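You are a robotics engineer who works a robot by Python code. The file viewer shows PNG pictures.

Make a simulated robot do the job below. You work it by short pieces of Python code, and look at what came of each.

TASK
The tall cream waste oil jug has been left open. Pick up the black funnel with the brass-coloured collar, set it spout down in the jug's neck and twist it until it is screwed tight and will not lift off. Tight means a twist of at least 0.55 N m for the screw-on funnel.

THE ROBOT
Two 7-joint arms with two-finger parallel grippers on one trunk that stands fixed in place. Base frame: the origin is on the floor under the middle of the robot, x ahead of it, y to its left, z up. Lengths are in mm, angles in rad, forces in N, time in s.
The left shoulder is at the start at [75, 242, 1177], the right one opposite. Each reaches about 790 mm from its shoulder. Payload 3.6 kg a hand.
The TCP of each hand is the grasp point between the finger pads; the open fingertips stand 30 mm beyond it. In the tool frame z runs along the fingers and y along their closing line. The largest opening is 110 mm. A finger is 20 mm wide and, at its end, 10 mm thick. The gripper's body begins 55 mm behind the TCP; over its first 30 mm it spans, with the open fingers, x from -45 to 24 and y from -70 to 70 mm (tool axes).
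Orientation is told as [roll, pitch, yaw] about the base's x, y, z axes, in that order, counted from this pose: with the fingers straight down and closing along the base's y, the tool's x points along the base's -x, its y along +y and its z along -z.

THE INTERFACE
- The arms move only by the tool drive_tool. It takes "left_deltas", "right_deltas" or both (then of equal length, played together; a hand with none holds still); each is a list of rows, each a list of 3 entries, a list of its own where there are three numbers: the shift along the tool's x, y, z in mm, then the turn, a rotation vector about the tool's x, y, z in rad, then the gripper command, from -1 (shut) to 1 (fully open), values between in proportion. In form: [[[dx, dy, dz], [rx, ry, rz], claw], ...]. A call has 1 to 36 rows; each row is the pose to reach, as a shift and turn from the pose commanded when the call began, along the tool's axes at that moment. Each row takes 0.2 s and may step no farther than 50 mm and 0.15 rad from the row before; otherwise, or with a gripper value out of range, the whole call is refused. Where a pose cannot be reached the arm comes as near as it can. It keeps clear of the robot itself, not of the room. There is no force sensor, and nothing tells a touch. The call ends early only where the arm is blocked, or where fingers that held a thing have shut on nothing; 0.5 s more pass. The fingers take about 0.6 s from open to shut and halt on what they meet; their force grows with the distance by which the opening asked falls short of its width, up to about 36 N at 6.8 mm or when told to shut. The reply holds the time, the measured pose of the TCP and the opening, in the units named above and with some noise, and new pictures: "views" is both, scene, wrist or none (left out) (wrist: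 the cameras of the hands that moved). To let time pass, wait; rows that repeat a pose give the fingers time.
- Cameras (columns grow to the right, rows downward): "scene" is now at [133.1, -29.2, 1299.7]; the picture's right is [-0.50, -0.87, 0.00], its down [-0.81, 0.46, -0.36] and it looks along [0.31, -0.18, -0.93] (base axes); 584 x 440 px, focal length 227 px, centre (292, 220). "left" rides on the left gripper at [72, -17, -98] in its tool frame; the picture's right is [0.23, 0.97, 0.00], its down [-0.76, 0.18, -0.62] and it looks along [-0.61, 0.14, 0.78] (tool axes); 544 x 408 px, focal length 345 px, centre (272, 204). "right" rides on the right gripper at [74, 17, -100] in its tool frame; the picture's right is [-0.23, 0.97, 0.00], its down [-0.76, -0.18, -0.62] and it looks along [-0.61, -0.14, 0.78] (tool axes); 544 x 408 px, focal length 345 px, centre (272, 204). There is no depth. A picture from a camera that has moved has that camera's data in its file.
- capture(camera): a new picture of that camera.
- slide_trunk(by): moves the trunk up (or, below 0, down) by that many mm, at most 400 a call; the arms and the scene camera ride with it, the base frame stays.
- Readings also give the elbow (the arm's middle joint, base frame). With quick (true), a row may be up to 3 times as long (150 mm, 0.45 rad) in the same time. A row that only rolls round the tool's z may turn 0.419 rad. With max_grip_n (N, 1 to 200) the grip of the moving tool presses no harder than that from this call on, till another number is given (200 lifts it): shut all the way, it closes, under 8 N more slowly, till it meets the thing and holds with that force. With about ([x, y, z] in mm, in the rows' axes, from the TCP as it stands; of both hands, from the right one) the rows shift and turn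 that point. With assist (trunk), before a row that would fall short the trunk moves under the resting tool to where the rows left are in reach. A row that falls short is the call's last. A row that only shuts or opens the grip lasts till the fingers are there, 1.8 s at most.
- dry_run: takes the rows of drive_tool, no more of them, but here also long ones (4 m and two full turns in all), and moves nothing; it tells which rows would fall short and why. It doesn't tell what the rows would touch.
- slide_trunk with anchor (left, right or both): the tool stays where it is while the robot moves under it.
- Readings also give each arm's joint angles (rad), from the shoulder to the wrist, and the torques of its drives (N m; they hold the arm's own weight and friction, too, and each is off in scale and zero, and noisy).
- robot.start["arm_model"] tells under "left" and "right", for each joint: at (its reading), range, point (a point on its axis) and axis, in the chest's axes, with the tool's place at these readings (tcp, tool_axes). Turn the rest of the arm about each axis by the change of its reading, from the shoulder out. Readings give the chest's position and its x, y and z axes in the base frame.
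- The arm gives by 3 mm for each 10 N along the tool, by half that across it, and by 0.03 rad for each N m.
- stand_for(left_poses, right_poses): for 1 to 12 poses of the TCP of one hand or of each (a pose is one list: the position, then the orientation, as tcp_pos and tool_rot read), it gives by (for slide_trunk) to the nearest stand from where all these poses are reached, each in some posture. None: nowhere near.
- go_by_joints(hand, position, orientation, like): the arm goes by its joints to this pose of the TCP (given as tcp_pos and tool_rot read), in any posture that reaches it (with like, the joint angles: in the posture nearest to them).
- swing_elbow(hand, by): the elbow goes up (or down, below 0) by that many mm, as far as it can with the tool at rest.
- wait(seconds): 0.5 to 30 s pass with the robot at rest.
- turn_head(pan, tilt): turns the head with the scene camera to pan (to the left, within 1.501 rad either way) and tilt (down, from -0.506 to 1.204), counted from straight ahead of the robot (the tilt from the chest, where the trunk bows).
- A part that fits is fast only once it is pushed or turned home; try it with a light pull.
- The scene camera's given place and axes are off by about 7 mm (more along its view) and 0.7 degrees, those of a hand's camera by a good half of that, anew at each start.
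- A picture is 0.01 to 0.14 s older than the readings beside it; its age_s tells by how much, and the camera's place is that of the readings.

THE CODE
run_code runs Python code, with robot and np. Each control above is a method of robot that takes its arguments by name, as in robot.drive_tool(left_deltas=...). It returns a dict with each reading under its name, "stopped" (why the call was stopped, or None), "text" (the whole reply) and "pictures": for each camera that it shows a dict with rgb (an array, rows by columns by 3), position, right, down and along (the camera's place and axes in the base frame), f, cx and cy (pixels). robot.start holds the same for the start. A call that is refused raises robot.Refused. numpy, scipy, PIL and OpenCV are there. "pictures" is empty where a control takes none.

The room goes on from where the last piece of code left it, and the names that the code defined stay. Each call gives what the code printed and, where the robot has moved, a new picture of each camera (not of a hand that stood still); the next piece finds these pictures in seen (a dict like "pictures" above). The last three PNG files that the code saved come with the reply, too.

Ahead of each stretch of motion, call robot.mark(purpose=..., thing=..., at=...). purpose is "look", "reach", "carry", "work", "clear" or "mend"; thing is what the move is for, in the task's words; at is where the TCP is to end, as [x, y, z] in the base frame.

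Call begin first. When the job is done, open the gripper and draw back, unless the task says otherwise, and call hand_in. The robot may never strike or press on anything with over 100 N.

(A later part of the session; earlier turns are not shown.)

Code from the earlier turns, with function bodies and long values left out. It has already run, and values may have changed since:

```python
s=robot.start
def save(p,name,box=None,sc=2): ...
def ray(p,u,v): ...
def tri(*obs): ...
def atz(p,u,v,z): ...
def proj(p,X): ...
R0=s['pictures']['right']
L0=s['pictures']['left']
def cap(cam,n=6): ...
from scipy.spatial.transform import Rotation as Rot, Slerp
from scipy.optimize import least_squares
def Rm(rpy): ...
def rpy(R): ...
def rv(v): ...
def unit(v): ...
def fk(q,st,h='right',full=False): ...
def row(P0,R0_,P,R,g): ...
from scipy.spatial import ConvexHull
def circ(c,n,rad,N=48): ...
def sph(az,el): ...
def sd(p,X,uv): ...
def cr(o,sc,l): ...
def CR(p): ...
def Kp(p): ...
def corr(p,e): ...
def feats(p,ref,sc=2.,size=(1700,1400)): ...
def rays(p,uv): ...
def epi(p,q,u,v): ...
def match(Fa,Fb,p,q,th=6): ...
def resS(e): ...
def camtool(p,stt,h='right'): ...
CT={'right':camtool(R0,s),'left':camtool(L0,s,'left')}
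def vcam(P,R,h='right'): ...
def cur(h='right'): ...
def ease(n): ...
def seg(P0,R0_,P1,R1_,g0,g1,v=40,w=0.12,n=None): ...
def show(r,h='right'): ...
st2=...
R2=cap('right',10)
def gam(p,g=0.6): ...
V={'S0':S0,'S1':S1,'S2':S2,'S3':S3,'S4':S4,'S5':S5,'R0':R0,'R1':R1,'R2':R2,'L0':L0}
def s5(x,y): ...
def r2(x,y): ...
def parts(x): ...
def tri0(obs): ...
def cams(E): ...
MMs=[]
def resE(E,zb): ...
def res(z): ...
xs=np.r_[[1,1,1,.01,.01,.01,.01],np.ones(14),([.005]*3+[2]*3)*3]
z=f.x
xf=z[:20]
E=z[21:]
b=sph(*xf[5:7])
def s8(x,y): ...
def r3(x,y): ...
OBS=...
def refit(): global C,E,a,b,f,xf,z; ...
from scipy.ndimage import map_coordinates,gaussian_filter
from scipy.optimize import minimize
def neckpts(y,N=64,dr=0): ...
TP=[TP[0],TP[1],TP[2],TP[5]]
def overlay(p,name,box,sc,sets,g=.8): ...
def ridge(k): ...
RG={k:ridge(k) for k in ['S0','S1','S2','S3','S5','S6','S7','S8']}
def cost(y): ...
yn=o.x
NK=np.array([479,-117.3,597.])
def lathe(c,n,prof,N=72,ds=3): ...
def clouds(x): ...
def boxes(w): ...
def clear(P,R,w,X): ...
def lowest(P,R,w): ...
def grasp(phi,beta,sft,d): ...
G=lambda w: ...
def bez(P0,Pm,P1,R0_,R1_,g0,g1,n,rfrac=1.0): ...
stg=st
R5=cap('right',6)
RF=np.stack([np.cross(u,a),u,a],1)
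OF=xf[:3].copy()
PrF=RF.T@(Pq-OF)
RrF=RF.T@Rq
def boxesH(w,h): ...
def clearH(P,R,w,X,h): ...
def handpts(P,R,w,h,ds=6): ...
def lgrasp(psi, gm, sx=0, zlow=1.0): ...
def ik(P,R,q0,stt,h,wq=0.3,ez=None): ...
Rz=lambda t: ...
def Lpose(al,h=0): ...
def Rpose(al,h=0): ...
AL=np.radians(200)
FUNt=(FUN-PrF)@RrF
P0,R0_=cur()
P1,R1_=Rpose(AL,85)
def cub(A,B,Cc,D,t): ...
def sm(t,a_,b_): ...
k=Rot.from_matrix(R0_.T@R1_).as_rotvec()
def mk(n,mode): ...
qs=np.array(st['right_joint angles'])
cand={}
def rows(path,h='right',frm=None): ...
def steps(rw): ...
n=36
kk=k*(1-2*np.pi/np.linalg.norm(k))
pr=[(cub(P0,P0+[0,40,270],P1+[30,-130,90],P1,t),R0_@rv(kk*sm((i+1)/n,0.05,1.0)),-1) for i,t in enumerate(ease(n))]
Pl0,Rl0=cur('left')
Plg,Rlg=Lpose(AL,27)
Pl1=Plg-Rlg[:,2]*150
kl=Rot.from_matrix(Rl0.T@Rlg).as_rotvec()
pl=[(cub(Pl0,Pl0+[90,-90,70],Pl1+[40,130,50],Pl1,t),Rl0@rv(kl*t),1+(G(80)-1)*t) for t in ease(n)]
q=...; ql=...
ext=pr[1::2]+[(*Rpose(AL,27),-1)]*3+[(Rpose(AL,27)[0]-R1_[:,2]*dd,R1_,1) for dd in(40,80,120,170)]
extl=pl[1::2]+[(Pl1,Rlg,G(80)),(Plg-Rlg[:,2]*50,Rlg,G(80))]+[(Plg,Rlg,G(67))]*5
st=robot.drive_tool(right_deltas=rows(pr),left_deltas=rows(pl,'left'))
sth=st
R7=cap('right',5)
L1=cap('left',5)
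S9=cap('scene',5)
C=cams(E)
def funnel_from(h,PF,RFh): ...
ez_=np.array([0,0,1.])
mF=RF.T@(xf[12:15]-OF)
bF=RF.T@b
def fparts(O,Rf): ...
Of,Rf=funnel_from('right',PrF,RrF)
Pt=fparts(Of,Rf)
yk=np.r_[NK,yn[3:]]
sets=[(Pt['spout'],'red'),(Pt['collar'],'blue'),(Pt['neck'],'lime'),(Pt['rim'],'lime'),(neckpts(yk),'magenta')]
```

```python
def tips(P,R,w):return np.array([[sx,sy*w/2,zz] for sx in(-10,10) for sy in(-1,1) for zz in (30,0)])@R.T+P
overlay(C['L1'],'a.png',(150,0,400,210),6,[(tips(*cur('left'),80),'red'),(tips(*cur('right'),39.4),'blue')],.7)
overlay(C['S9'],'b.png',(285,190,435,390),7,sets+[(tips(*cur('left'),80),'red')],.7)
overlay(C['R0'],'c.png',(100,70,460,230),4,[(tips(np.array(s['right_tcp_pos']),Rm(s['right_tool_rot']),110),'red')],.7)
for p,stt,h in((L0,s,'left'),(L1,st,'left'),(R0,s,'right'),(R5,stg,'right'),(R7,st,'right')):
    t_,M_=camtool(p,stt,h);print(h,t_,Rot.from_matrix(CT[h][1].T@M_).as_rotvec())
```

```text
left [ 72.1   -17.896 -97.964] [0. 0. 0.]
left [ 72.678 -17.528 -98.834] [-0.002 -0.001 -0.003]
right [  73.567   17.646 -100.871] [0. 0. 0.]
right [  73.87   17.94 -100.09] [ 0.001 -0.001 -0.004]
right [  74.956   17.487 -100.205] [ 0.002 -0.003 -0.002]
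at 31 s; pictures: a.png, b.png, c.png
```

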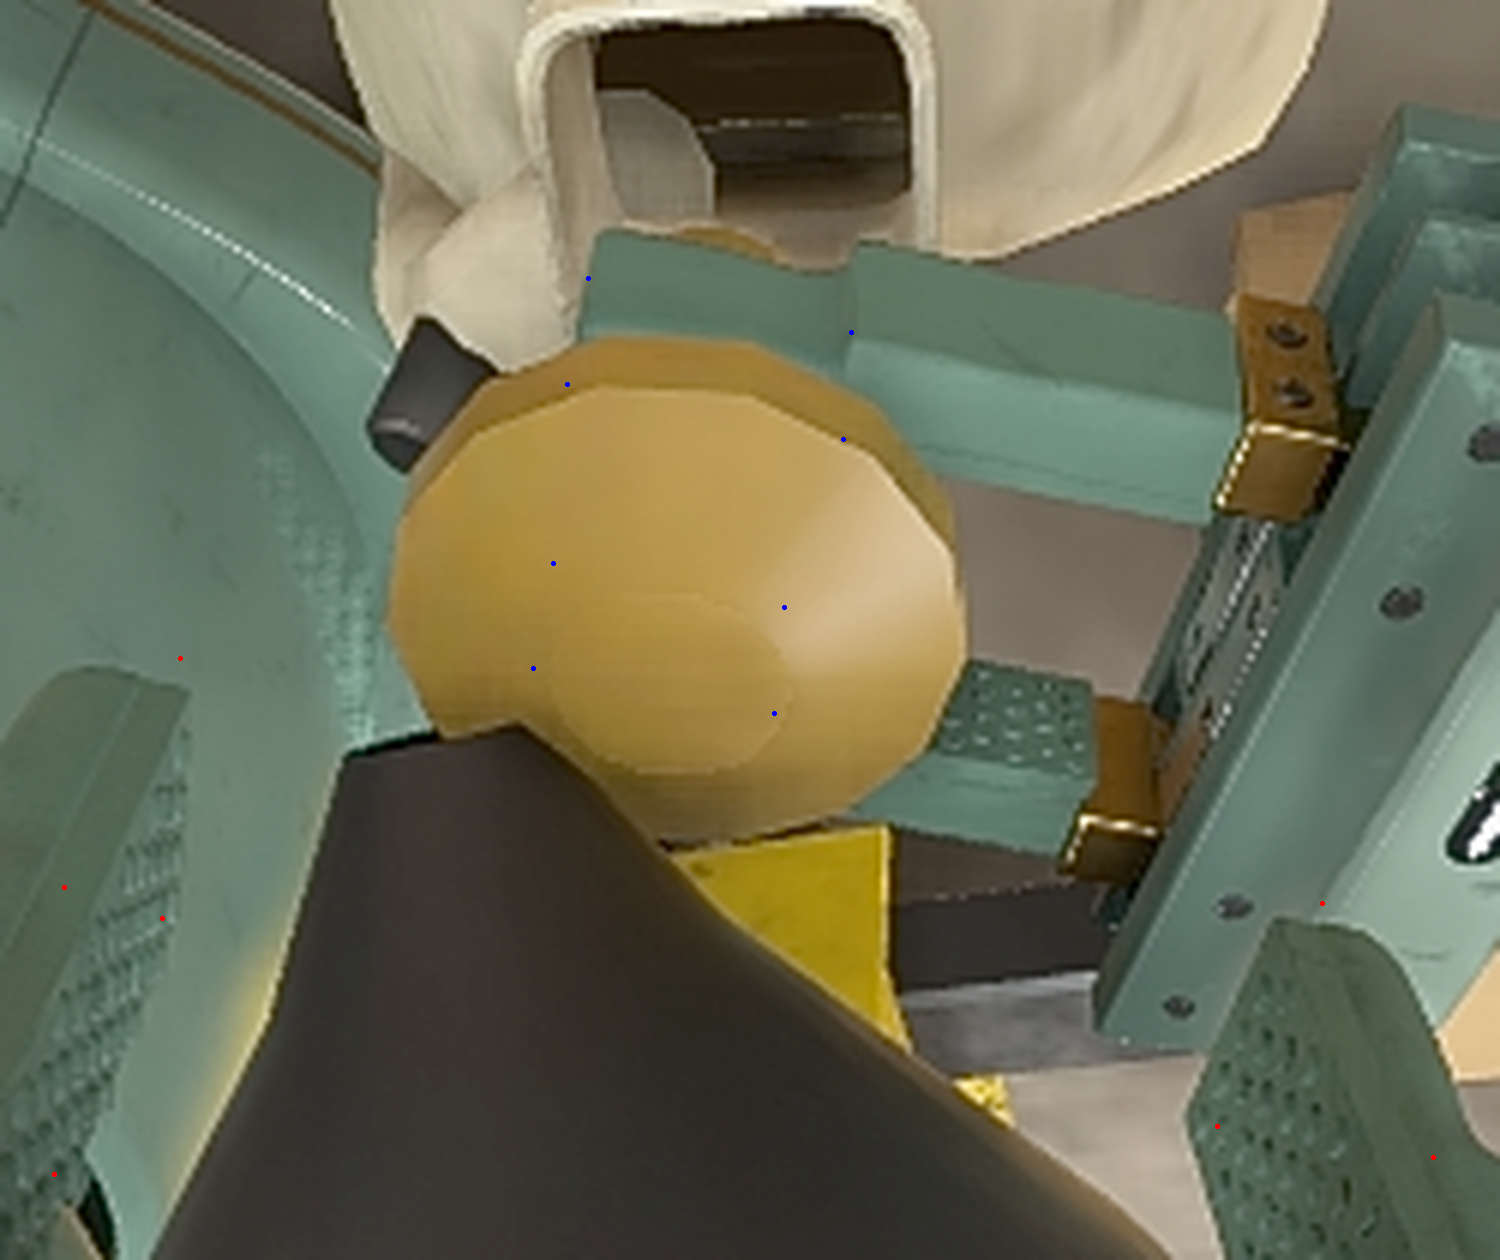

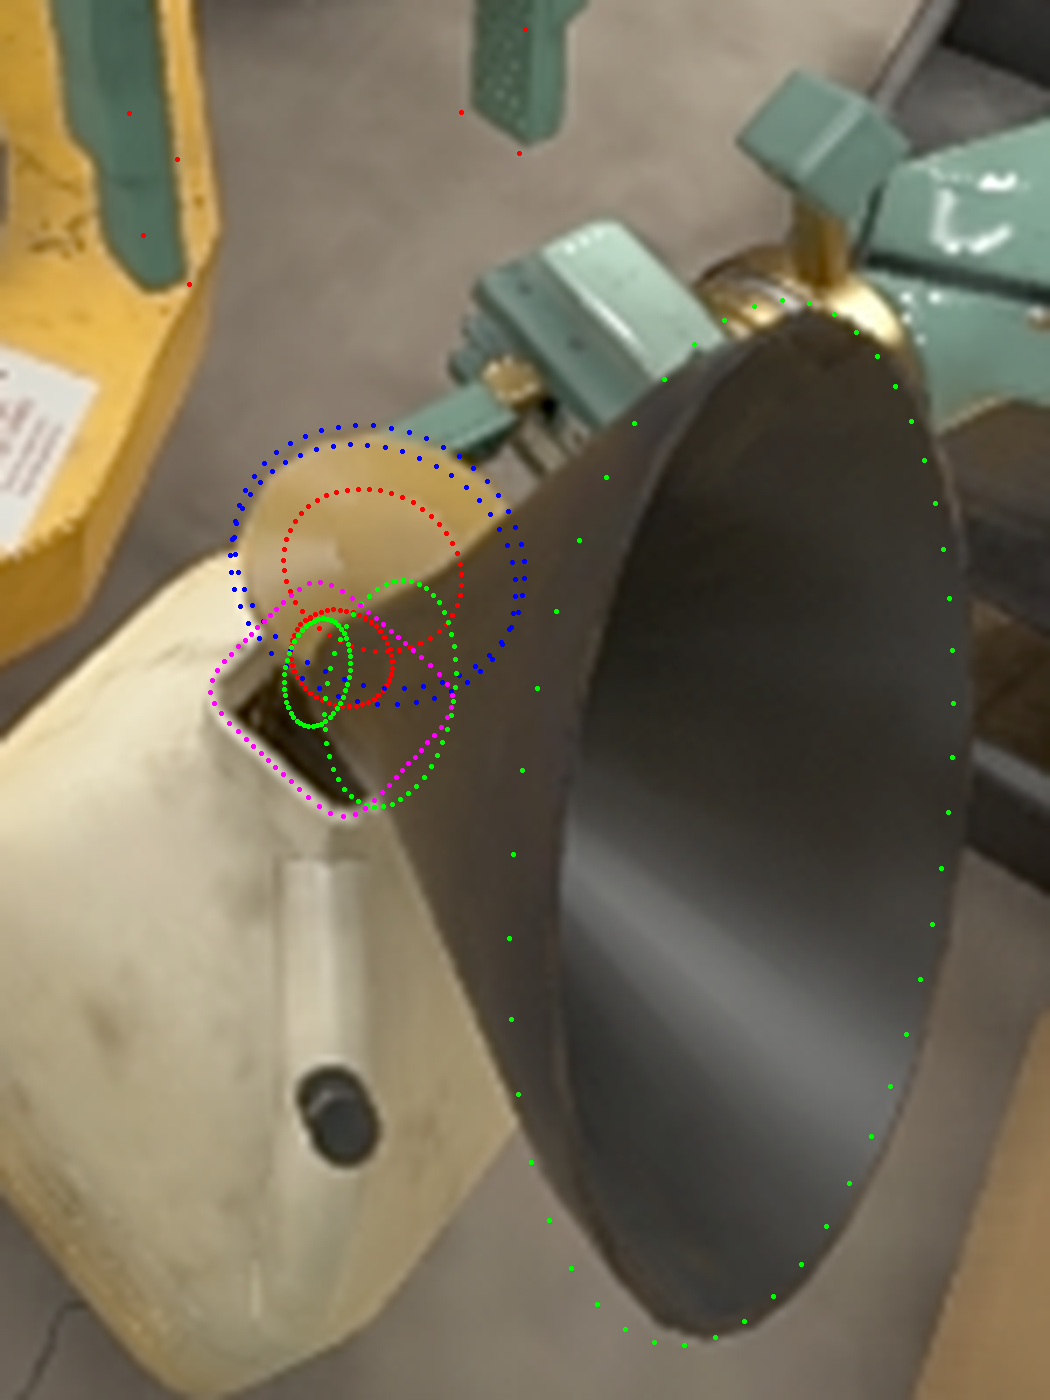

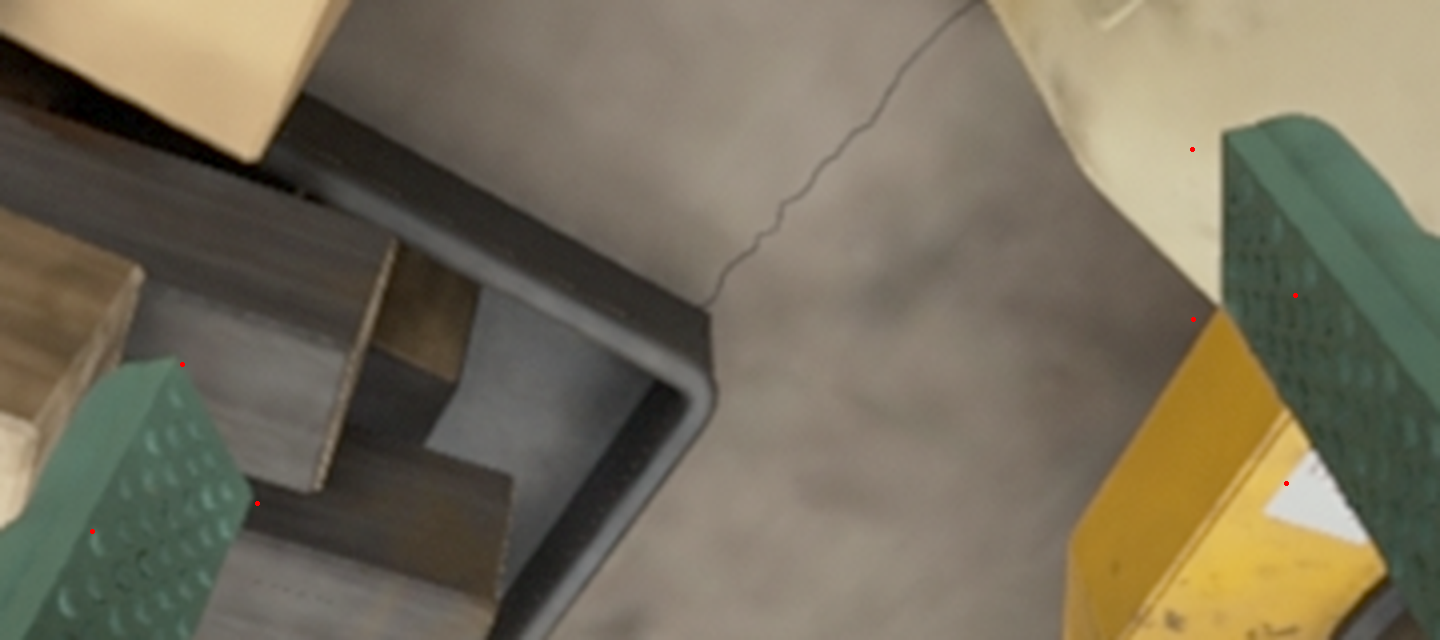

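```python
def avgmount(lst,h):
    T=[camtool(p,stt,h) for p,stt in lst];return np.mean([t for t,M in T],0),Rot.from_matrix([M for t,M in T]).mean().as_matrix()
ML={'right':[(R0,s),(R2,st2),(R5,stg),(R7,sth)],'left':[(L0,s),(L1,sth)]}
CT={h:avgmount(ML[h],h) for h in ML};print(CT)
def toolpose(p,h):
    t,M=CT[h];R=CR(p)@M.T;return p['position']-R@t,R
FT=[('R0','right',110,[((10,-1),cr((100,70),4,[178,357])),((-10,-1),cr((100,70),4,[252,492])),((10,1),cr((100,70),4,[1222,133])),((-10,1),cr((100,70),4,[1222,305]))]),
('R4','right',64.7,[((10,-1),cr((100,0),4,[368,598])),((-10,-1),cr((100,0),4,[430,738])),((10,1),cr((100,0),4,[993,462]))]),
('L1','left',80,[((10,-1),cr((150,0),6,[190,692])),((10,1),cr((150,0),6,[1275,917])),((-10,1),cr((150,0),6,[1185,1112]))]),
('L0','left',110,[((10,-1),np.array([146,107.5])),((-10,-1),np.array([145.5,146.5])),((10,1),np.array([392.5,159.3])),((-10,1),np.array([375.5,189.5]))])]
OBS2=OBS+[('R4','spout',cr((100,0),4,[(570,560),(625,670),(690,750),(770,742),(823,690),(822,560),(820,460)])),
('R4','neck',cr((100,0),4,[(470,60),(545,165),(550,210),(340,385)])),('R4','bowl',cr((100,0),4,[(100,505),(230,432)]))]
OBH=[('R7','spout',cr((100,0),4,[(580,868),(640,975),(895,820),(897,940),(860,1035)])),
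('R7','neck',cr((100,0),4,[(400,160),(500,280),(520,340),(230,608)])),('R7','bowl',cr((100,0),4,[(50,712),(130,660),(280,25)])),
('L1','neck',cr((150,0),6,[(343,757),(520,722),(600,790),(305,900)])),('L1','bowl',cr((150,0),6,[(200,1175),(850,1005),(1050,1150)])),
('L1','bowl',cr((100,0),4,[(1037,940),(1000,860),(1000,1020)])),
('L1','spout',cr((150,0),6,[(715,227),(765,245)])),
('S9','rim',cr((285,190),7,[(820,305),(900,355),(950,480),(973,700),(955,920),(890,1130),(790,1295),(710,1337),(640,1290),(572,1100),(556,900),(580,680),(650,460),(730,350)])),
('S9','bowl',cr((285,190),7,[(430,915),(500,1080),(560,465),(650,385)]))]
VX=[('L1',cr((150,0),6,[(600,388),(745,395),(872,452),(950,550),(475,435),(403,515),(388,620)]),1),('L1',cr((150,0),6,[(607,337),(752,343),(878,403)]),0),
('R7',cr((100,0),4,[(340,703),(495,728),(705,693),(892,610),(1005,505),(1025,415),(965,358),(283,640)]),1),('R7',cr((100,0),4,[(385,795),(535,822),(728,795),(900,718),(1012,612)]),0)]
NO=[('L1',cr((150,0),6,[(530,90),(545,42),(620,20),(750,14),(860,10),(915,40),(925,120),(928,220),(548,220)])),('R7',cr((100,0),4,[(630,1035),(920,932),(948,945),(600,1068)])),('R0',cr((464,90),8,[(400,570),(520,485),(620,425),(620,762)]))]
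for k_ in['S0','S1','S2','S3','S5','S6','S8']:
    def c1(d):return -map_coordinates(RG[k_],(proj(C[k_],neckpts(yn))+d-.5).T[::-1],order=3).mean()
    d=minimize(c1,[0,0],method='Nelder-Mead',options=dict(initial_simplex=[[0,0],[.3,0],[0,.3]])).x;NO.append((k_,proj(C[k_],neckpts(yn,8))+d))
Mh=CR(R7)@CR(R5).T;th=R7['position']-Mh@R5['position']
def pd(poly,uv):
    A=poly;B=np.roll(poly,-1,0);e=ConvexHull(poly).equations;return (uv@e[:,:2].T+e[:,2]).max(1)
def ngon(x,ph,top):
    a=sph(*x[3:5]);e1=unit(np.cross(a,[0,0,1]));e2=np.cross(a,e1);t=ph+np.arange(14)*2*np.pi/14
    return x[:3]+a*x[11]*top+(x[10]+.4)*(np.outer(np.cos(t),e1)+np.outer(np.sin(t),e2))
def res2(w,split=False):
    x=w[:20];C,o=resE(w[21:39],w[20]);P=parts(x);T=w[39:45];y=w[45:52];ph=w[52];G_={}
    G_['E']=np.concatenate(o)
    G_['box']=np.concatenate([sd(C[p],P[k],uv)/0.8 for p,k,uv in OBS2])
    H=lambda X:((X-x[:3])@rv(T[:3]).T+x[:3]+T[3:])@Mh.T+th
    G_['hov']=np.concatenate([sd(C[p],H(P[k]),uv)/0.8 for p,k,uv in OBH])
    o=[]
    for p,uv,top in VX:
        Q=proj(C[p],H(ngon(x,ph,top)));D=uv[:,None]-Q[None];j=(D**2).sum(2).argmin(1);o.append(D[np.arange(len(uv)),j].ravel()/0.6)
    G_['vx']=np.concatenate(o)
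    G_['neck']=np.concatenate([pd(proj(C[p],neckpts(y)),uv)/0.5 for p,uv in NO])
    o=[]
    for p,h,wd,l in FT:
        Pt_,Rt_=toolpose(V[p],h)
        o+=[(proj(C[p],Pt_+Rt_@[sx,sy*wd/2,30])-uv)/0.6 for (sx,sy),uv in l]
    G_['ft']=np.concatenate(o);G_['T']=T/[.01,.01,.01,.7,.7,.7]
    return G_ if split else np.concatenate(list(G_.values()))
w0=np.r_[z,np.zeros(6),yk,0]
w0[52]=min(np.linspace(0,.449,20),key=lambda ph:np.abs(res2(np.r_[w0[:52],ph],True)['vx'][20:]).sum())
f=least_squares(res2,w0,x_scale=np.r_[xs,[.01]*3,[1]*3,1,1,1,.02,1,1,.3,.02],loss='soft_l1');w=f.x
print(w[:21]);print(w[21:39].reshape(3,6)*([1000]*3+[1]*3));print(w[39:45],w[45:])
for k_,v_ in res2(w,True).items():print(k_,len(v_),np.sqrt(np.mean(v_**2)).round(2),np.abs(v_).max().round(1))
print(res2(w,True)['ft'].round(1));print(res2(w,True)['neck'][:17].round(1));print(res2(w,True)['hov'].round(1))
```

```text
{'right': (array([  73.897,   17.726, -100.543]), array([[-0.227, -0.761, -0.607],
       [ 0.974, -0.177, -0.142],
       [ 0.001, -0.624,  0.782]])), 'left': (array([ 72.389, -17.712, -98.399]), array([[ 0.227, -0.761, -0.608],
       [ 0.974,  0.177,  0.142],
       [-0.001, -0.625,  0.781]]))}
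[ 225.695 -658.59   290.216   -1.92     0.332   -0.869    0.612   52.825   13.759   21.018   33.447    9.355  290.189 -746.796  325.64    74.548
   85.749   27.392  100.321   11.605  259.279]
[[  6.772  -4.741  -6.25    0.995   0.55    1.819]
 [  1.615   0.74    3.141  -0.684   0.491   0.282]
 [ -7.188 -12.182   2.075   3.229   0.207  -9.952]]
[-0.018 -0.007  0.01  -0.517  0.107  0.678] [ 476.113 -115.332  600.749    0.599   26.701   26.433    6.536   -0.037]
E 2269 0.3 6.3
box 165 0.94 4.7
hov 42 1.16 3.1
vx 46 1.19 3.0
neck 73 0.53 1.7
ft 28 2.33 5.5
T 6 1.01 1.8
[-0.2 -1.5  0.9  1.7 -4.3 -1.2 -4.3  0.5  2.  -2.8  2.6  0.9 -5.5 -0.8  1.8 -2.3 -0.9 -3.3 -1.8  0.9  0.4 -1.8  1.7  2.1  0.7 -3.5 -0.4  3.1]
[ 0.3 -0.3 -0.4 -0.8 -0.2  0.5 -0.4  0.2  0.5 -1.3  1.7  0.8 -0.2  1.4  0.8 -0.  -0.1]
[-1.2  0.2  0.4  0.6  1.4  0.7  0.4  0.4 -0.  -0.3 -1.3 -1.  -0.9 -1.2  0.6 -2.4 -1.3  0.9  3.1 -1.4 -0.5 -1.8  0.  -0.9 -1.2  0.5  0.7  1.1  1.5
  0.1 -0.3  0.1 -1.2 -1.3 -0.2  0.2  0.1 -1.5  0.4  3.  -0.1  1.6]
at 31 s; pictures: none, as the robot has not moved
```

```python
EX=dict(fe=np.zeros(3),k1=np.zeros(3),gap=0,dz=0,dp={})
def proj(p,X):
    d=np.array(X,float)-p['position'];z_=d@p['along'];x_=(d@p['right'])/z_;y_=(d@p['down'])/z_
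    s_=1+p.get('k1',0)*np.minimum(x_*x_+y_*y_,3)
    return np.stack([p['cx']+p['f']*x_*s_,p['cy']+p['f']*y_*s_],-1)
def cams(E):
    o={}
    for k,p in V.items():
        i='SRL'.index(k[0]);q=corr(p,np.r_[E[i*6:][:6],EX['fe'][i]]);q['k1']=EX['k1'][i]
        if k in EX['dp']:q['position']=q['position']+EX['dp'][k]
        o[k]=q
    return o
FT0=list(FT)
def res3(v,sig,split=False):
    global FT
    e=v[53:];EX['fe']=np.r_[0,e[0:2]];EX['k1']=np.r_[0,e[2:4]];EX['dp']={'L1':e[6:9]}
    G_=res2(v[:53],True);C=cams(v[21:39]);o=[]
    for p,h,wd,l in FT0:
        Pt_,Rt_=toolpose(V[p],h);Pt_=Pt_+EX['dp'].get(p,0)
        o+=[(proj(C[p],Pt_+Rt_@[sx,sy*(wd+e[4])/2,30+e[5]])-uv)/0.6 for (sx,sy),uv in l]
    G_['ft']=np.concatenate(o);G_['ex']=e/sig
    return G_ if split else np.concatenate(list(G_.values()))
xs2=np.r_[xs,[.01]*3,[1]*3,1,1,1,.02,1,1,.3,.02,[.01]*4,[1]*5];sol={}
for nm,sig in(('gap',[1e-4]*4+[2,1,1,1,1]),('lens',[.02,.02,.05,.05,2,1,1,1,1])):
    sig=np.array(sig);f=least_squares(res3,np.r_[w,np.zeros(9)],args=(sig,),x_scale=xs2,loss='soft_l1',max_nfev=20);v=f.x;sol[nm]=(v,sig)
    print(nm,round(f.cost,1),v[:21]);print(v[21:39].reshape(3,6)*([1000]*3+[1]*3));print(v[39:45],v[45:53],v[53:])
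    print({k_:float(np.sqrt(np.mean(v_**2)).round(2)) for k_,v_ in res3(v,sig,True).items()})
```

```text
gap 152.2 [ 225.292 -659.297  291.998   -1.917    0.33    -0.866    0.612   52.584   14.253   20.772   33.885    9.465  289.76  -747.56   328.097   71.879
   86.123   29.615  100.768   10.608  262.374]
[[  6.325  -4.213  -5.216   1.426  -1.501  -0.118]
 [ -0.529   1.272   0.754  -1.076   0.212  -3.057]
 [ -4.715  -1.753   2.215   1.578   0.672 -14.548]]
[-0.019 -0.002  0.006 -0.289 -0.082  0.229] [ 477.082 -116.386  601.448    0.614   26.9     26.768    6.228   -0.029] [-0.     0.    -0.    -0.     3.856  0.72  -1.284 -0.984  2.465]
{'E': 0.26, 'box': 0.92, 'hov': 1.06, 'vx': 1.08, 'neck': 0.47, 'ft': 0.94, 'T': 0.83, 'ex': 1.2}
lens 148.4 [ 225.046 -659.283  292.58    -1.917    0.332   -0.867    0.613   52.538   14.174   20.677   33.667    9.406  289.52  -747.433  329.005   72.252
   85.961   29.401  100.897   10.564  263.638]
[[  6.173  -4.002  -5.083   1.256  -1.912  -0.583]
 [ -2.773   2.054   0.362  -1.167  -0.455  -1.221]
 [ -6.079  -0.955   2.135   1.458   0.127 -13.974]]
[-0.015 -0.002  0.007 -0.177 -0.3   -0.355] [ 477.209 -116.319  601.932    0.616   26.913   26.736    6.113   -0.028] [-0.008  0.002 -0.001 -0.013  3.654  1.166 -1.354 -0.883  2.735]
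{'E': 0.25, 'box': 0.93, 'hov': 1.06, 'vx': 1.04, 'neck': 0.44, 'ft': 0.95, 'T': 0.74, 'ex': 1.29}
at 31 s; pictures: none, as the robot has not moved
```

```python
def resE(E,zb):
    C=cams(E);o=[]
    for obs,kind in TP:
        ob=[(C[k],u,v) for k,u,v in obs];X=tri0(ob)
        o+=[(proj(p,X)-[u,v])/0.6 for p,u,v in ob]
        if kind=='box':o.append([(X[2]-zb)/1.5])
    o+=[epi(C['S%d'%i],C['S%d'%j],u,v)/0.8 for i,j,u,v in MMs]
    o.append(E/np.array([.007]*3+[4,4,12]+([.004]*3+[2.3,2.3,10])*2))
    return C,o
v,sig=sol['gap'];sig[4]=4
f=least_squares(res3,v,args=(sig,),x_scale=xs2,loss='soft_l1',max_nfev=20);v=f.x;vfin=v.copy();res3(v,sig)
print(round(f.cost,1),v[:21]);print(v[21:39].reshape(3,6)*([1000]*3+[1]*3));print(v[39:45],v[45:53],v[53:])
xf=v[:20];E=v[21:39];T=v[39:45];yk=v[45:52];NK=yk[:3].copy();C=cams(E)
H=lambda X:((X-xf[:3])@rv(T[:3]).T+xf[:3]+T[3:])@Mh.T+th
Of=H(xf[:3]);ah=Mh@rv(T[:3])@sph(*xf[3:5]);bh=Mh@rv(T[:3])@sph(*xf[5:7])
Pq,Rq=toolpose(R7,'right');u=unit(-Rq[:,2]+ah*(ah@Rq[:,2]));Rf=np.stack([np.cross(u,ah),u,ah],1)
PrF=Rf.T@(Pq-Of);RrF=Rf.T@Rq;mF=Rf.T@(H(xf[12:15])-Of);bF=Rf.T@bh
BW=(H(clouds(xf)[0])-Of)@Rf;NG=(H(ngon(xf,v[52],1))-Of)@Rf
print('funnel',Of,ah,np.degrees(np.arctan2(Rf[1,0],Rf[0,0])),'PrF',PrF,mF,bF,BW.min(0),BW.max(0))
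print('vertex az',np.sort(np.arctan2(NG[:,1],NG[:,0])-np.pi/2).round(2))
HR=handpts(PrF,RrF,39.4,'right')
for psi in (0.1,0,-0.1,-0.2):
    for gm in (0.3,0.36):
        P,R=lgrasp(psi,gm,1);print(psi,gm,clearH(P,R,80,BW,'left'),'| right hand',min(clearH(P,R,80,HR,'left').items(),key=lambda t:t[1]),clearH(P,R,80,HR,'left')['body'])
```

```text
148.6 [ 225.25  -659.325  292.128   -1.917    0.33    -0.866    0.612   52.575   14.267   20.766   33.903    9.469  289.727 -747.596  328.238   71.866
   86.141   29.625  100.76    10.624  262.558]
[[  6.293  -4.175  -5.146   1.452  -1.624  -0.228]
 [ -0.63    1.276   0.631  -1.078   0.2    -3.26 ]
 [ -4.788  -1.776   2.204   1.585   0.681 -14.804]]
[-0.019 -0.002  0.006 -0.282 -0.091  0.21 ] [ 477.134 -116.451  601.506    0.614   26.901   26.775    6.214   -0.028] [-0.     0.    -0.    -0.     4.034  0.776 -1.364 -1.121  2.446]
funnel [ 475.783 -116.437  681.183] [-0.001 -0.006  1.   ] -159.76808450500354 PrF [  0.57   12.624 -13.734] [91.094 10.685 69.574] [0.726 0.382 0.571] [ 10.601 -68.852  -1.143] [150.26   90.222 140.291]
vertex az [-4.33 -3.88 -3.43 -2.99 -2.54 -2.09 -1.64 -1.19 -0.74 -0.29  0.16  0.6   1.05  1.5 ]
0.1 0.3 {'fp': 34.7, 'fm': 6.4, 'fp2': 34.7, 'fm2': 12.5, 'body': 9.7, 'back': 24.6, 'cam': 104.6} | right hand ('fp', 7.4) 24.7
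0.1 0.36 {'fp': 35.8, 'fm': 6.8, 'fp2': 35.9, 'fm2': 14.0, 'body': 15.6, 'back': 32.0, 'cam': 108.7} | right hand ('fp', 7.5) 25.4
0 0.3 {'fp': 31.3, 'fm': 10.0, 'fp2': 31.2, 'fm2': 15.7, 'body': 8.4, 'back': 22.0, 'cam': 104.4} | right hand ('fp', 11.6) 23.7
0 0.36 {'fp': 32.4, 'fm': 10.3, 'fp2': 32.4, 'fm2': 17.2, 'body': 14.3, 'back': 29.5, 'cam': 108.8} | right hand ('fp', 11.8) 23.7
-0.1 0.3 {'fp': 27.8, 'fm': 13.4, 'fp2': 27.6, 'fm2': 18.9, 'body': 5.8, 'back': 17.9, 'cam': 103.3} | right hand ('fp', 11.2) 19.1
-0.1 0.36 {'fp': 28.9, 'fm': 13.8, 'fp2': 29.0, 'fm2': 20.3, 'body': 11.6, 'back': 25.4, 'cam': 107.9} | right hand ('fp', 12.3) 19.0
-0.2 0.3 {'fp': 24.1, 'fm': 16.8, 'fp2': 23.9, 'fm2': 22.0, 'body': 1.7, 'back': 13.4, 'cam': 101.8} | right hand ('fp', 9.7) 15.3
-0.2 0.36 {'fp': 25.3, 'fm': 17.1, 'fp2': 25.4, 'fm2': 23.4, 'body': 7.2, 'back': 20.8, 'cam': 106.4} | right hand ('fp', 10.7) 14.1
at 31 s; pictures: none, as the robot has not moved
```

```python
print('tube end',atz(C['L1'],150+713/6,180/6,555)-NK,atz(C['L1'],150+690/6,120/6,555)-NK)
PlF,RlF=lgrasp(-0.065,0.33,2,2.0)
Pr0,Rr0=toolpose(R7,'right');Pl0,Rl0=toolpose(L1,'left')
Pr1,Rr1=Rpose(AL,28);Plg,Rlg=Lpose(AL,28);Pl1=Plg-Rlg[:,2]*32
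n=7
pr=seg(Pr0,Rr0,Pr1,Rr1,-1,-1,n=n);pl=seg(Pl0,Rl0,Pl1,Rlg,G(80),G(80),n=n)
rr=rows(pr,frm=(Pr0,Rr0));rl=rows(pl,frm=(Pl0,Rl0))
d=robot.dry_run(right_deltas=rr,left_deltas=rl);print(d['text'])
if 'short' not in d['text']:
    robot.mark(purpose='carry',thing="black funnel into the jug's neck",at=Pr1.round().tolist())
    st=robot.drive_tool(right_deltas=rr,left_deltas=rl);show(st);show(st,'left');sti=st
    R8=cap('right',5);L2=cap('left',5);S10=cap('scene',5);V.update(R8=R8,L2=L2,S10=S10);C=cams(E)
    print(Pr1,toolpose(R8,'right')[0],Pl1,toolpose(L2,'left')[0])
    P_,R_=toolpose(R8,'right');Rf=R_@RrF.T;Of=P_-Rf@PrF;Pt=fparts(Of,Rf);print(Of-NK,Rf[:,2])
    sets=[(Pt['spout'],'red'),(NG@Rf.T+Of,'blue'),(neckpts(yk),'magenta')]
    overlay(C['L2'],'a.png',(100,0,440,280),4,sets,.7)
    overlay(C['R8'],'b.png',(100,0,440,280),4,sets+[(tips(*toolpose(L2,'left'),84),'yellow')],.7)
```

```text
tube end [-22.434  -4.849 -46.506] [-15.834   3.051 -46.506]
every row is in reach
None 33.2 {'tcp_pos': [481.5, -128.6, 614.6], 'tool_rot': [-0.918, 1.563, -2.135], 'width': 39.4, 'joint angles': [-1.075, 2.487, 0.546, 1.634, -2.224, -1.45, 0.85], 'joint torques': [13.66, -0.19, 3.75, 0.68, 0.39, -0.52, 0.05], 'elbow': [450.9, -418.4, 865.0]} [178.6, -0.5, 904.8]
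None 33.2 {'tcp_pos': [494.2, -111.5, 694.0], 'tool_rot': [0.004, -0.328, -2.864], 'width': 80.0, 'joint angles': [1.791, -0.099, -1.299, 1.436, 2.321, -2.18, -0.576], 'joint torques': [15.04, -2.14, 3.03, 2.88, 0.5, 0.17, -0.04], 'elbow': [493.7, 185.7, 813.7]} [178.6, -0.5, 904.8]
[ 480.916 -128.509  615.772] [ 481.634 -128.534  615.627] [ 494.499 -111.381  693.401] [ 494.707 -113.285  693.594]
[ 0.647 -0.14  27.937] [-0.003 -0.008  1.   ]
at 33 s; pictures: scene, right, left, a.png, b.png
```

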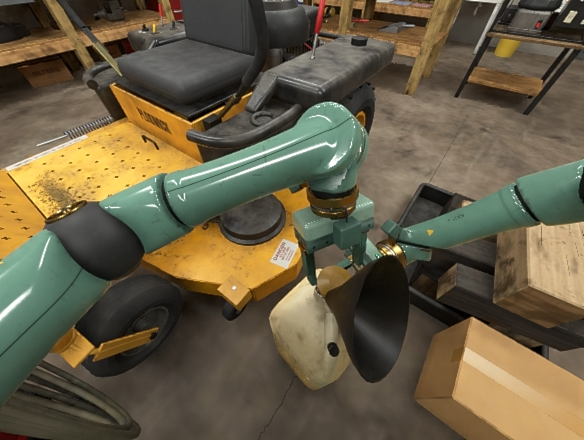

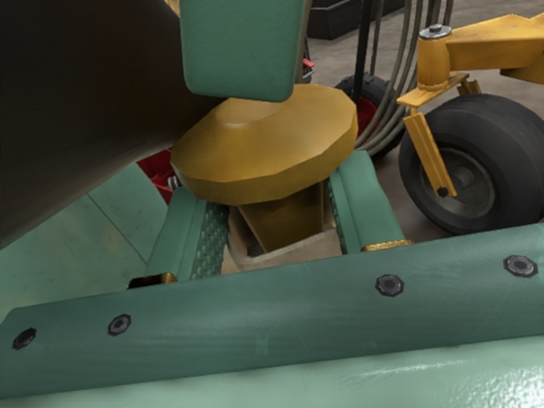

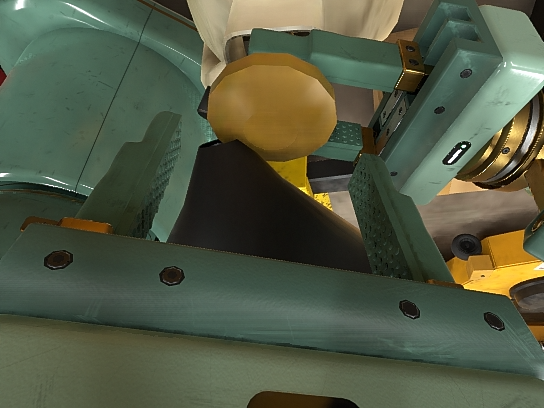

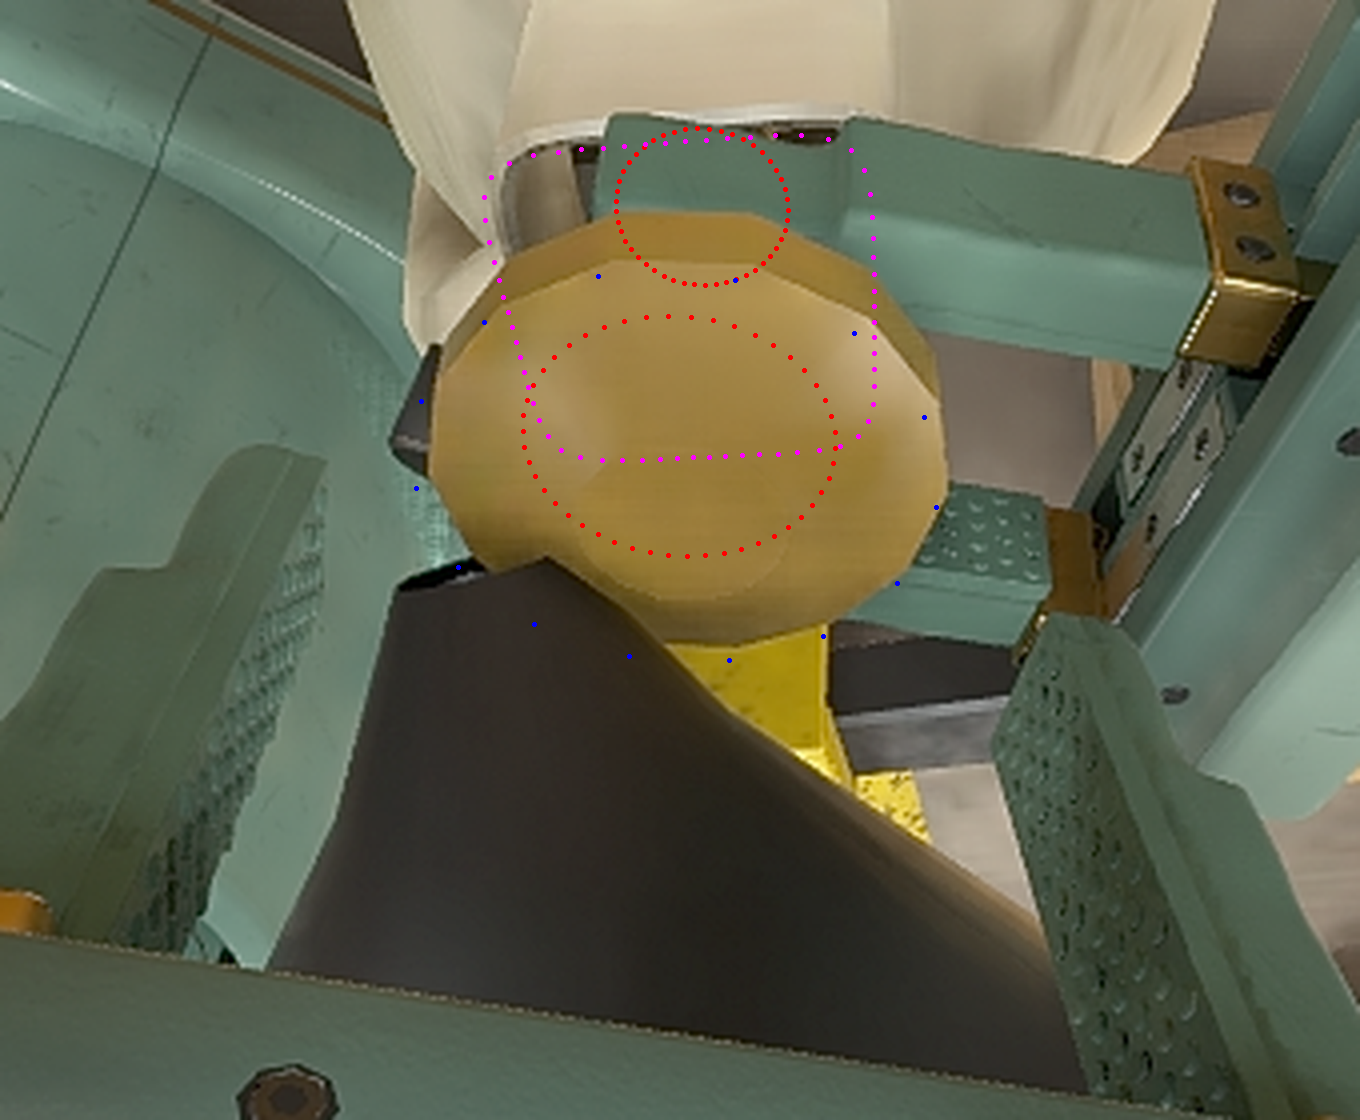

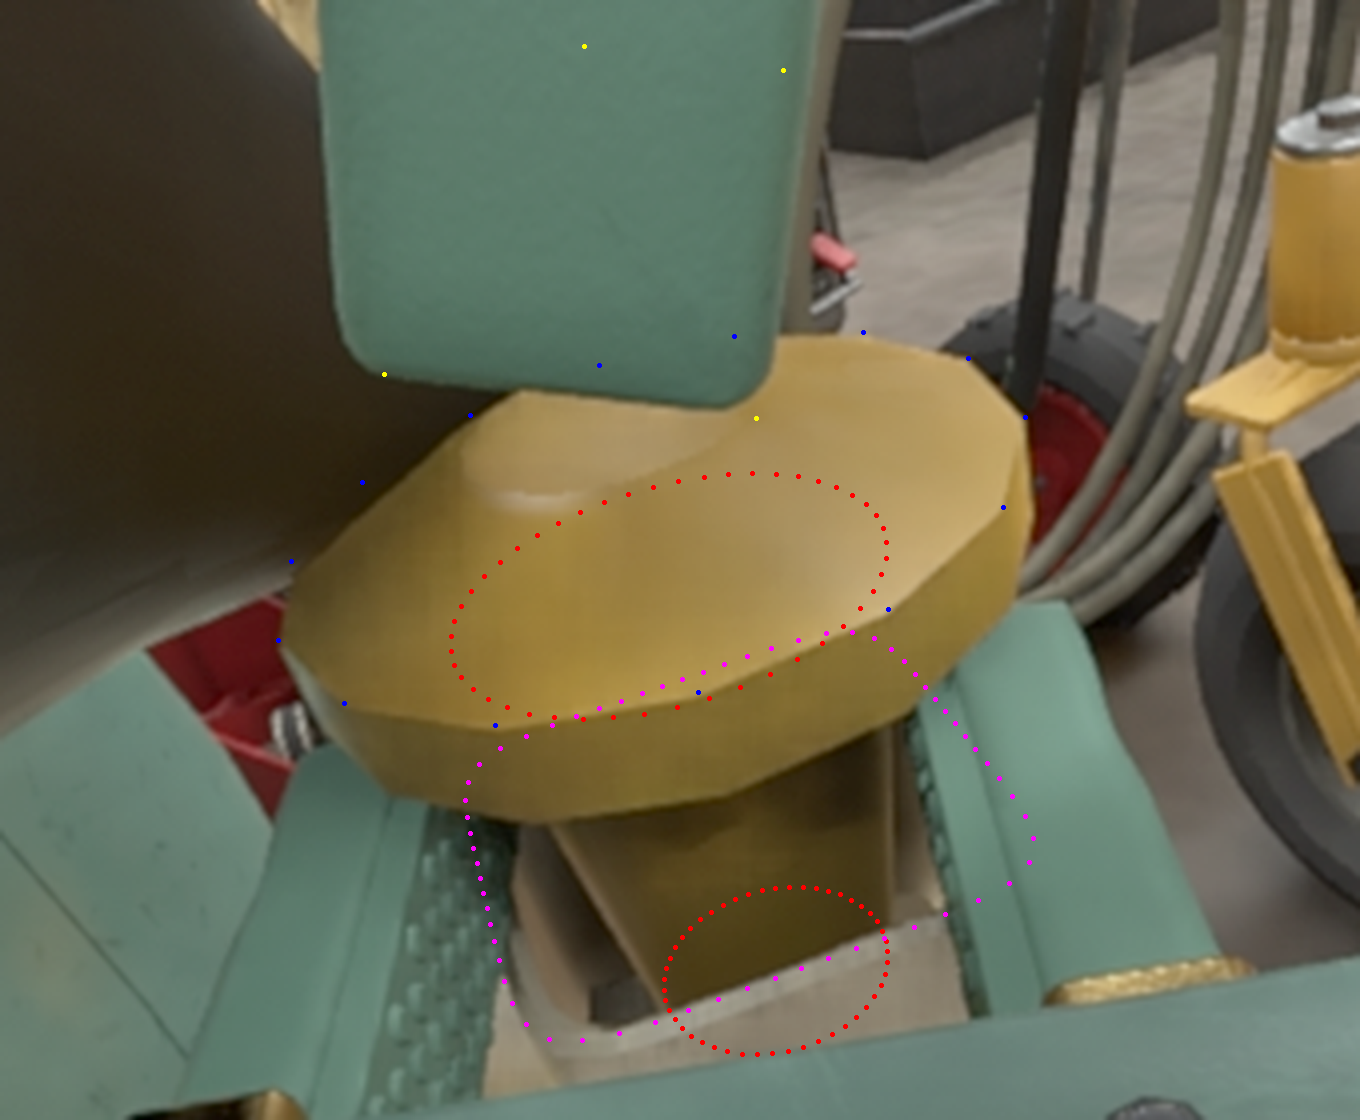

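```python
uvL=cr((100,0),4,[(617,260),(755,263),(873,318),(940,402),(947,490),(503,305),(437,385),(428,470),(912,567),(738,647)])
def pnp(cam,uv,O,Rf,sr=0.01):
    def r_(t):
        Q=proj(cam,NG@(rv(t[3:])@Rf).T+O+t[:3]);D=uv[:,None]-Q[None];j=(D**2).sum(2).argmin(1);return np.r_[D[np.arange(len(uv)),j].ravel()/0.5,t[3:]/sr]
    o=least_squares(r_,np.zeros(6),x_scale=[1]*3+[.01]*3,loss='soft_l1');return O+o.x[:3],rv(o.x[3:])@Rf,o.x,np.sqrt(np.mean(o.fun**2))
Ol,Rfl,t_,rms=pnp(C['L2'],uvL,Of,Rf,0.005);print(t_,rms)
Pl0,Rl0=toolpose(L2,'left');Plg=Ol+Rfl@PlF;Rlg=Rfl@RlF
print(row(Pl0,Rl0,Plg,Rlg,0))
print(fk(st['left_joint angles'],st,'left')[0],fk(sth['left_joint angles'],sth,'left')[0],toolpose(L1,'left')[0])
print([robot.capture(camera='left')['pictures']['left']['position'] for i in range(3)])
```

```text
[ 1.477 -1.086 -2.253  0.004 -0.001 -0.006] 0.7844724252180202
[[2.387063587263577, 0.23829245976056515, 33.75181740437338], [0.010148749222378082, 0.004173801894260531, -0.005544307555034745], 0.0]
[ 494.742 -111.105  694.252] [ 529.936 -101.528  800.398] [ 529.647 -101.316  799.622]
[array([586.1, -68.6, 763.5]), array([586.1, -68.6, 763.5]), array([586.1, -68.6, 763.5])]
at 33 s; pictures: none, as the robot has not moved
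```

```python
Rlg=Rl0@rv(0.5*Rot.from_matrix(Rl0.T@Rlg).as_rotvec())
pl=seg(Pl0,Rl0,Plg,Rlg,G(80),G(80),n=4)+[(Plg,Rlg,-1)]
robot.mark(purpose='reach',thing="the funnel's brass-coloured collar",at=Plg.round().tolist())
st=robot.drive_tool(left_deltas=rows(pl,frm=(Pl0,Rl0)));show(st,'left');show(st);stj=st
R9=cap('right',5);L3=cap('left',5);V.update(R9=R9,L3=L3);C=cams(E)
print(Plg,toolpose(L3,'left')[0])
overlay(C['L3'],'a.png',(100,0,440,280),4,[(NG@Rfl.T+Ol,'blue')],.7)
save(gam(R9,.7),'b.png',(100,0,440,280),4)
```

```text
None 35.3 {'tcp_pos': [485.4, -113.7, 660.8], 'tool_rot': [-0.007, -0.326, -2.859], 'width': 64.9, 'joint angles': [1.716, -0.105, -1.325, 1.438, 2.231, -2.149, -0.602], 'joint torques': [14.98, -2.61, 3.11, 3.9, 0.64, 0.24, -0.05], 'elbow': [481.6, 180.7, 790.2]} [178.6, -0.5, 904.8]
None 35.3 {'tcp_pos': [481.3, -128.6, 614.8], 'tool_rot': [-0.971, 1.563, -2.19], 'width': 39.4, 'joint angles': [-1.073, 2.487, 0.546, 1.635, -2.224, -1.45, 0.85], 'joint torques': [13.26, 0.25, 4.1, -0.13, 0.45, -0.43, 0.07], 'elbow': [448.9, -419.2, 867.2]} [178.6, -0.5, 904.8]
[ 486.537 -115.923  660.864] [ 486.794 -113.806  661.181]
at 35 s; pictures: scene, right, left, a.png, b.png
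```

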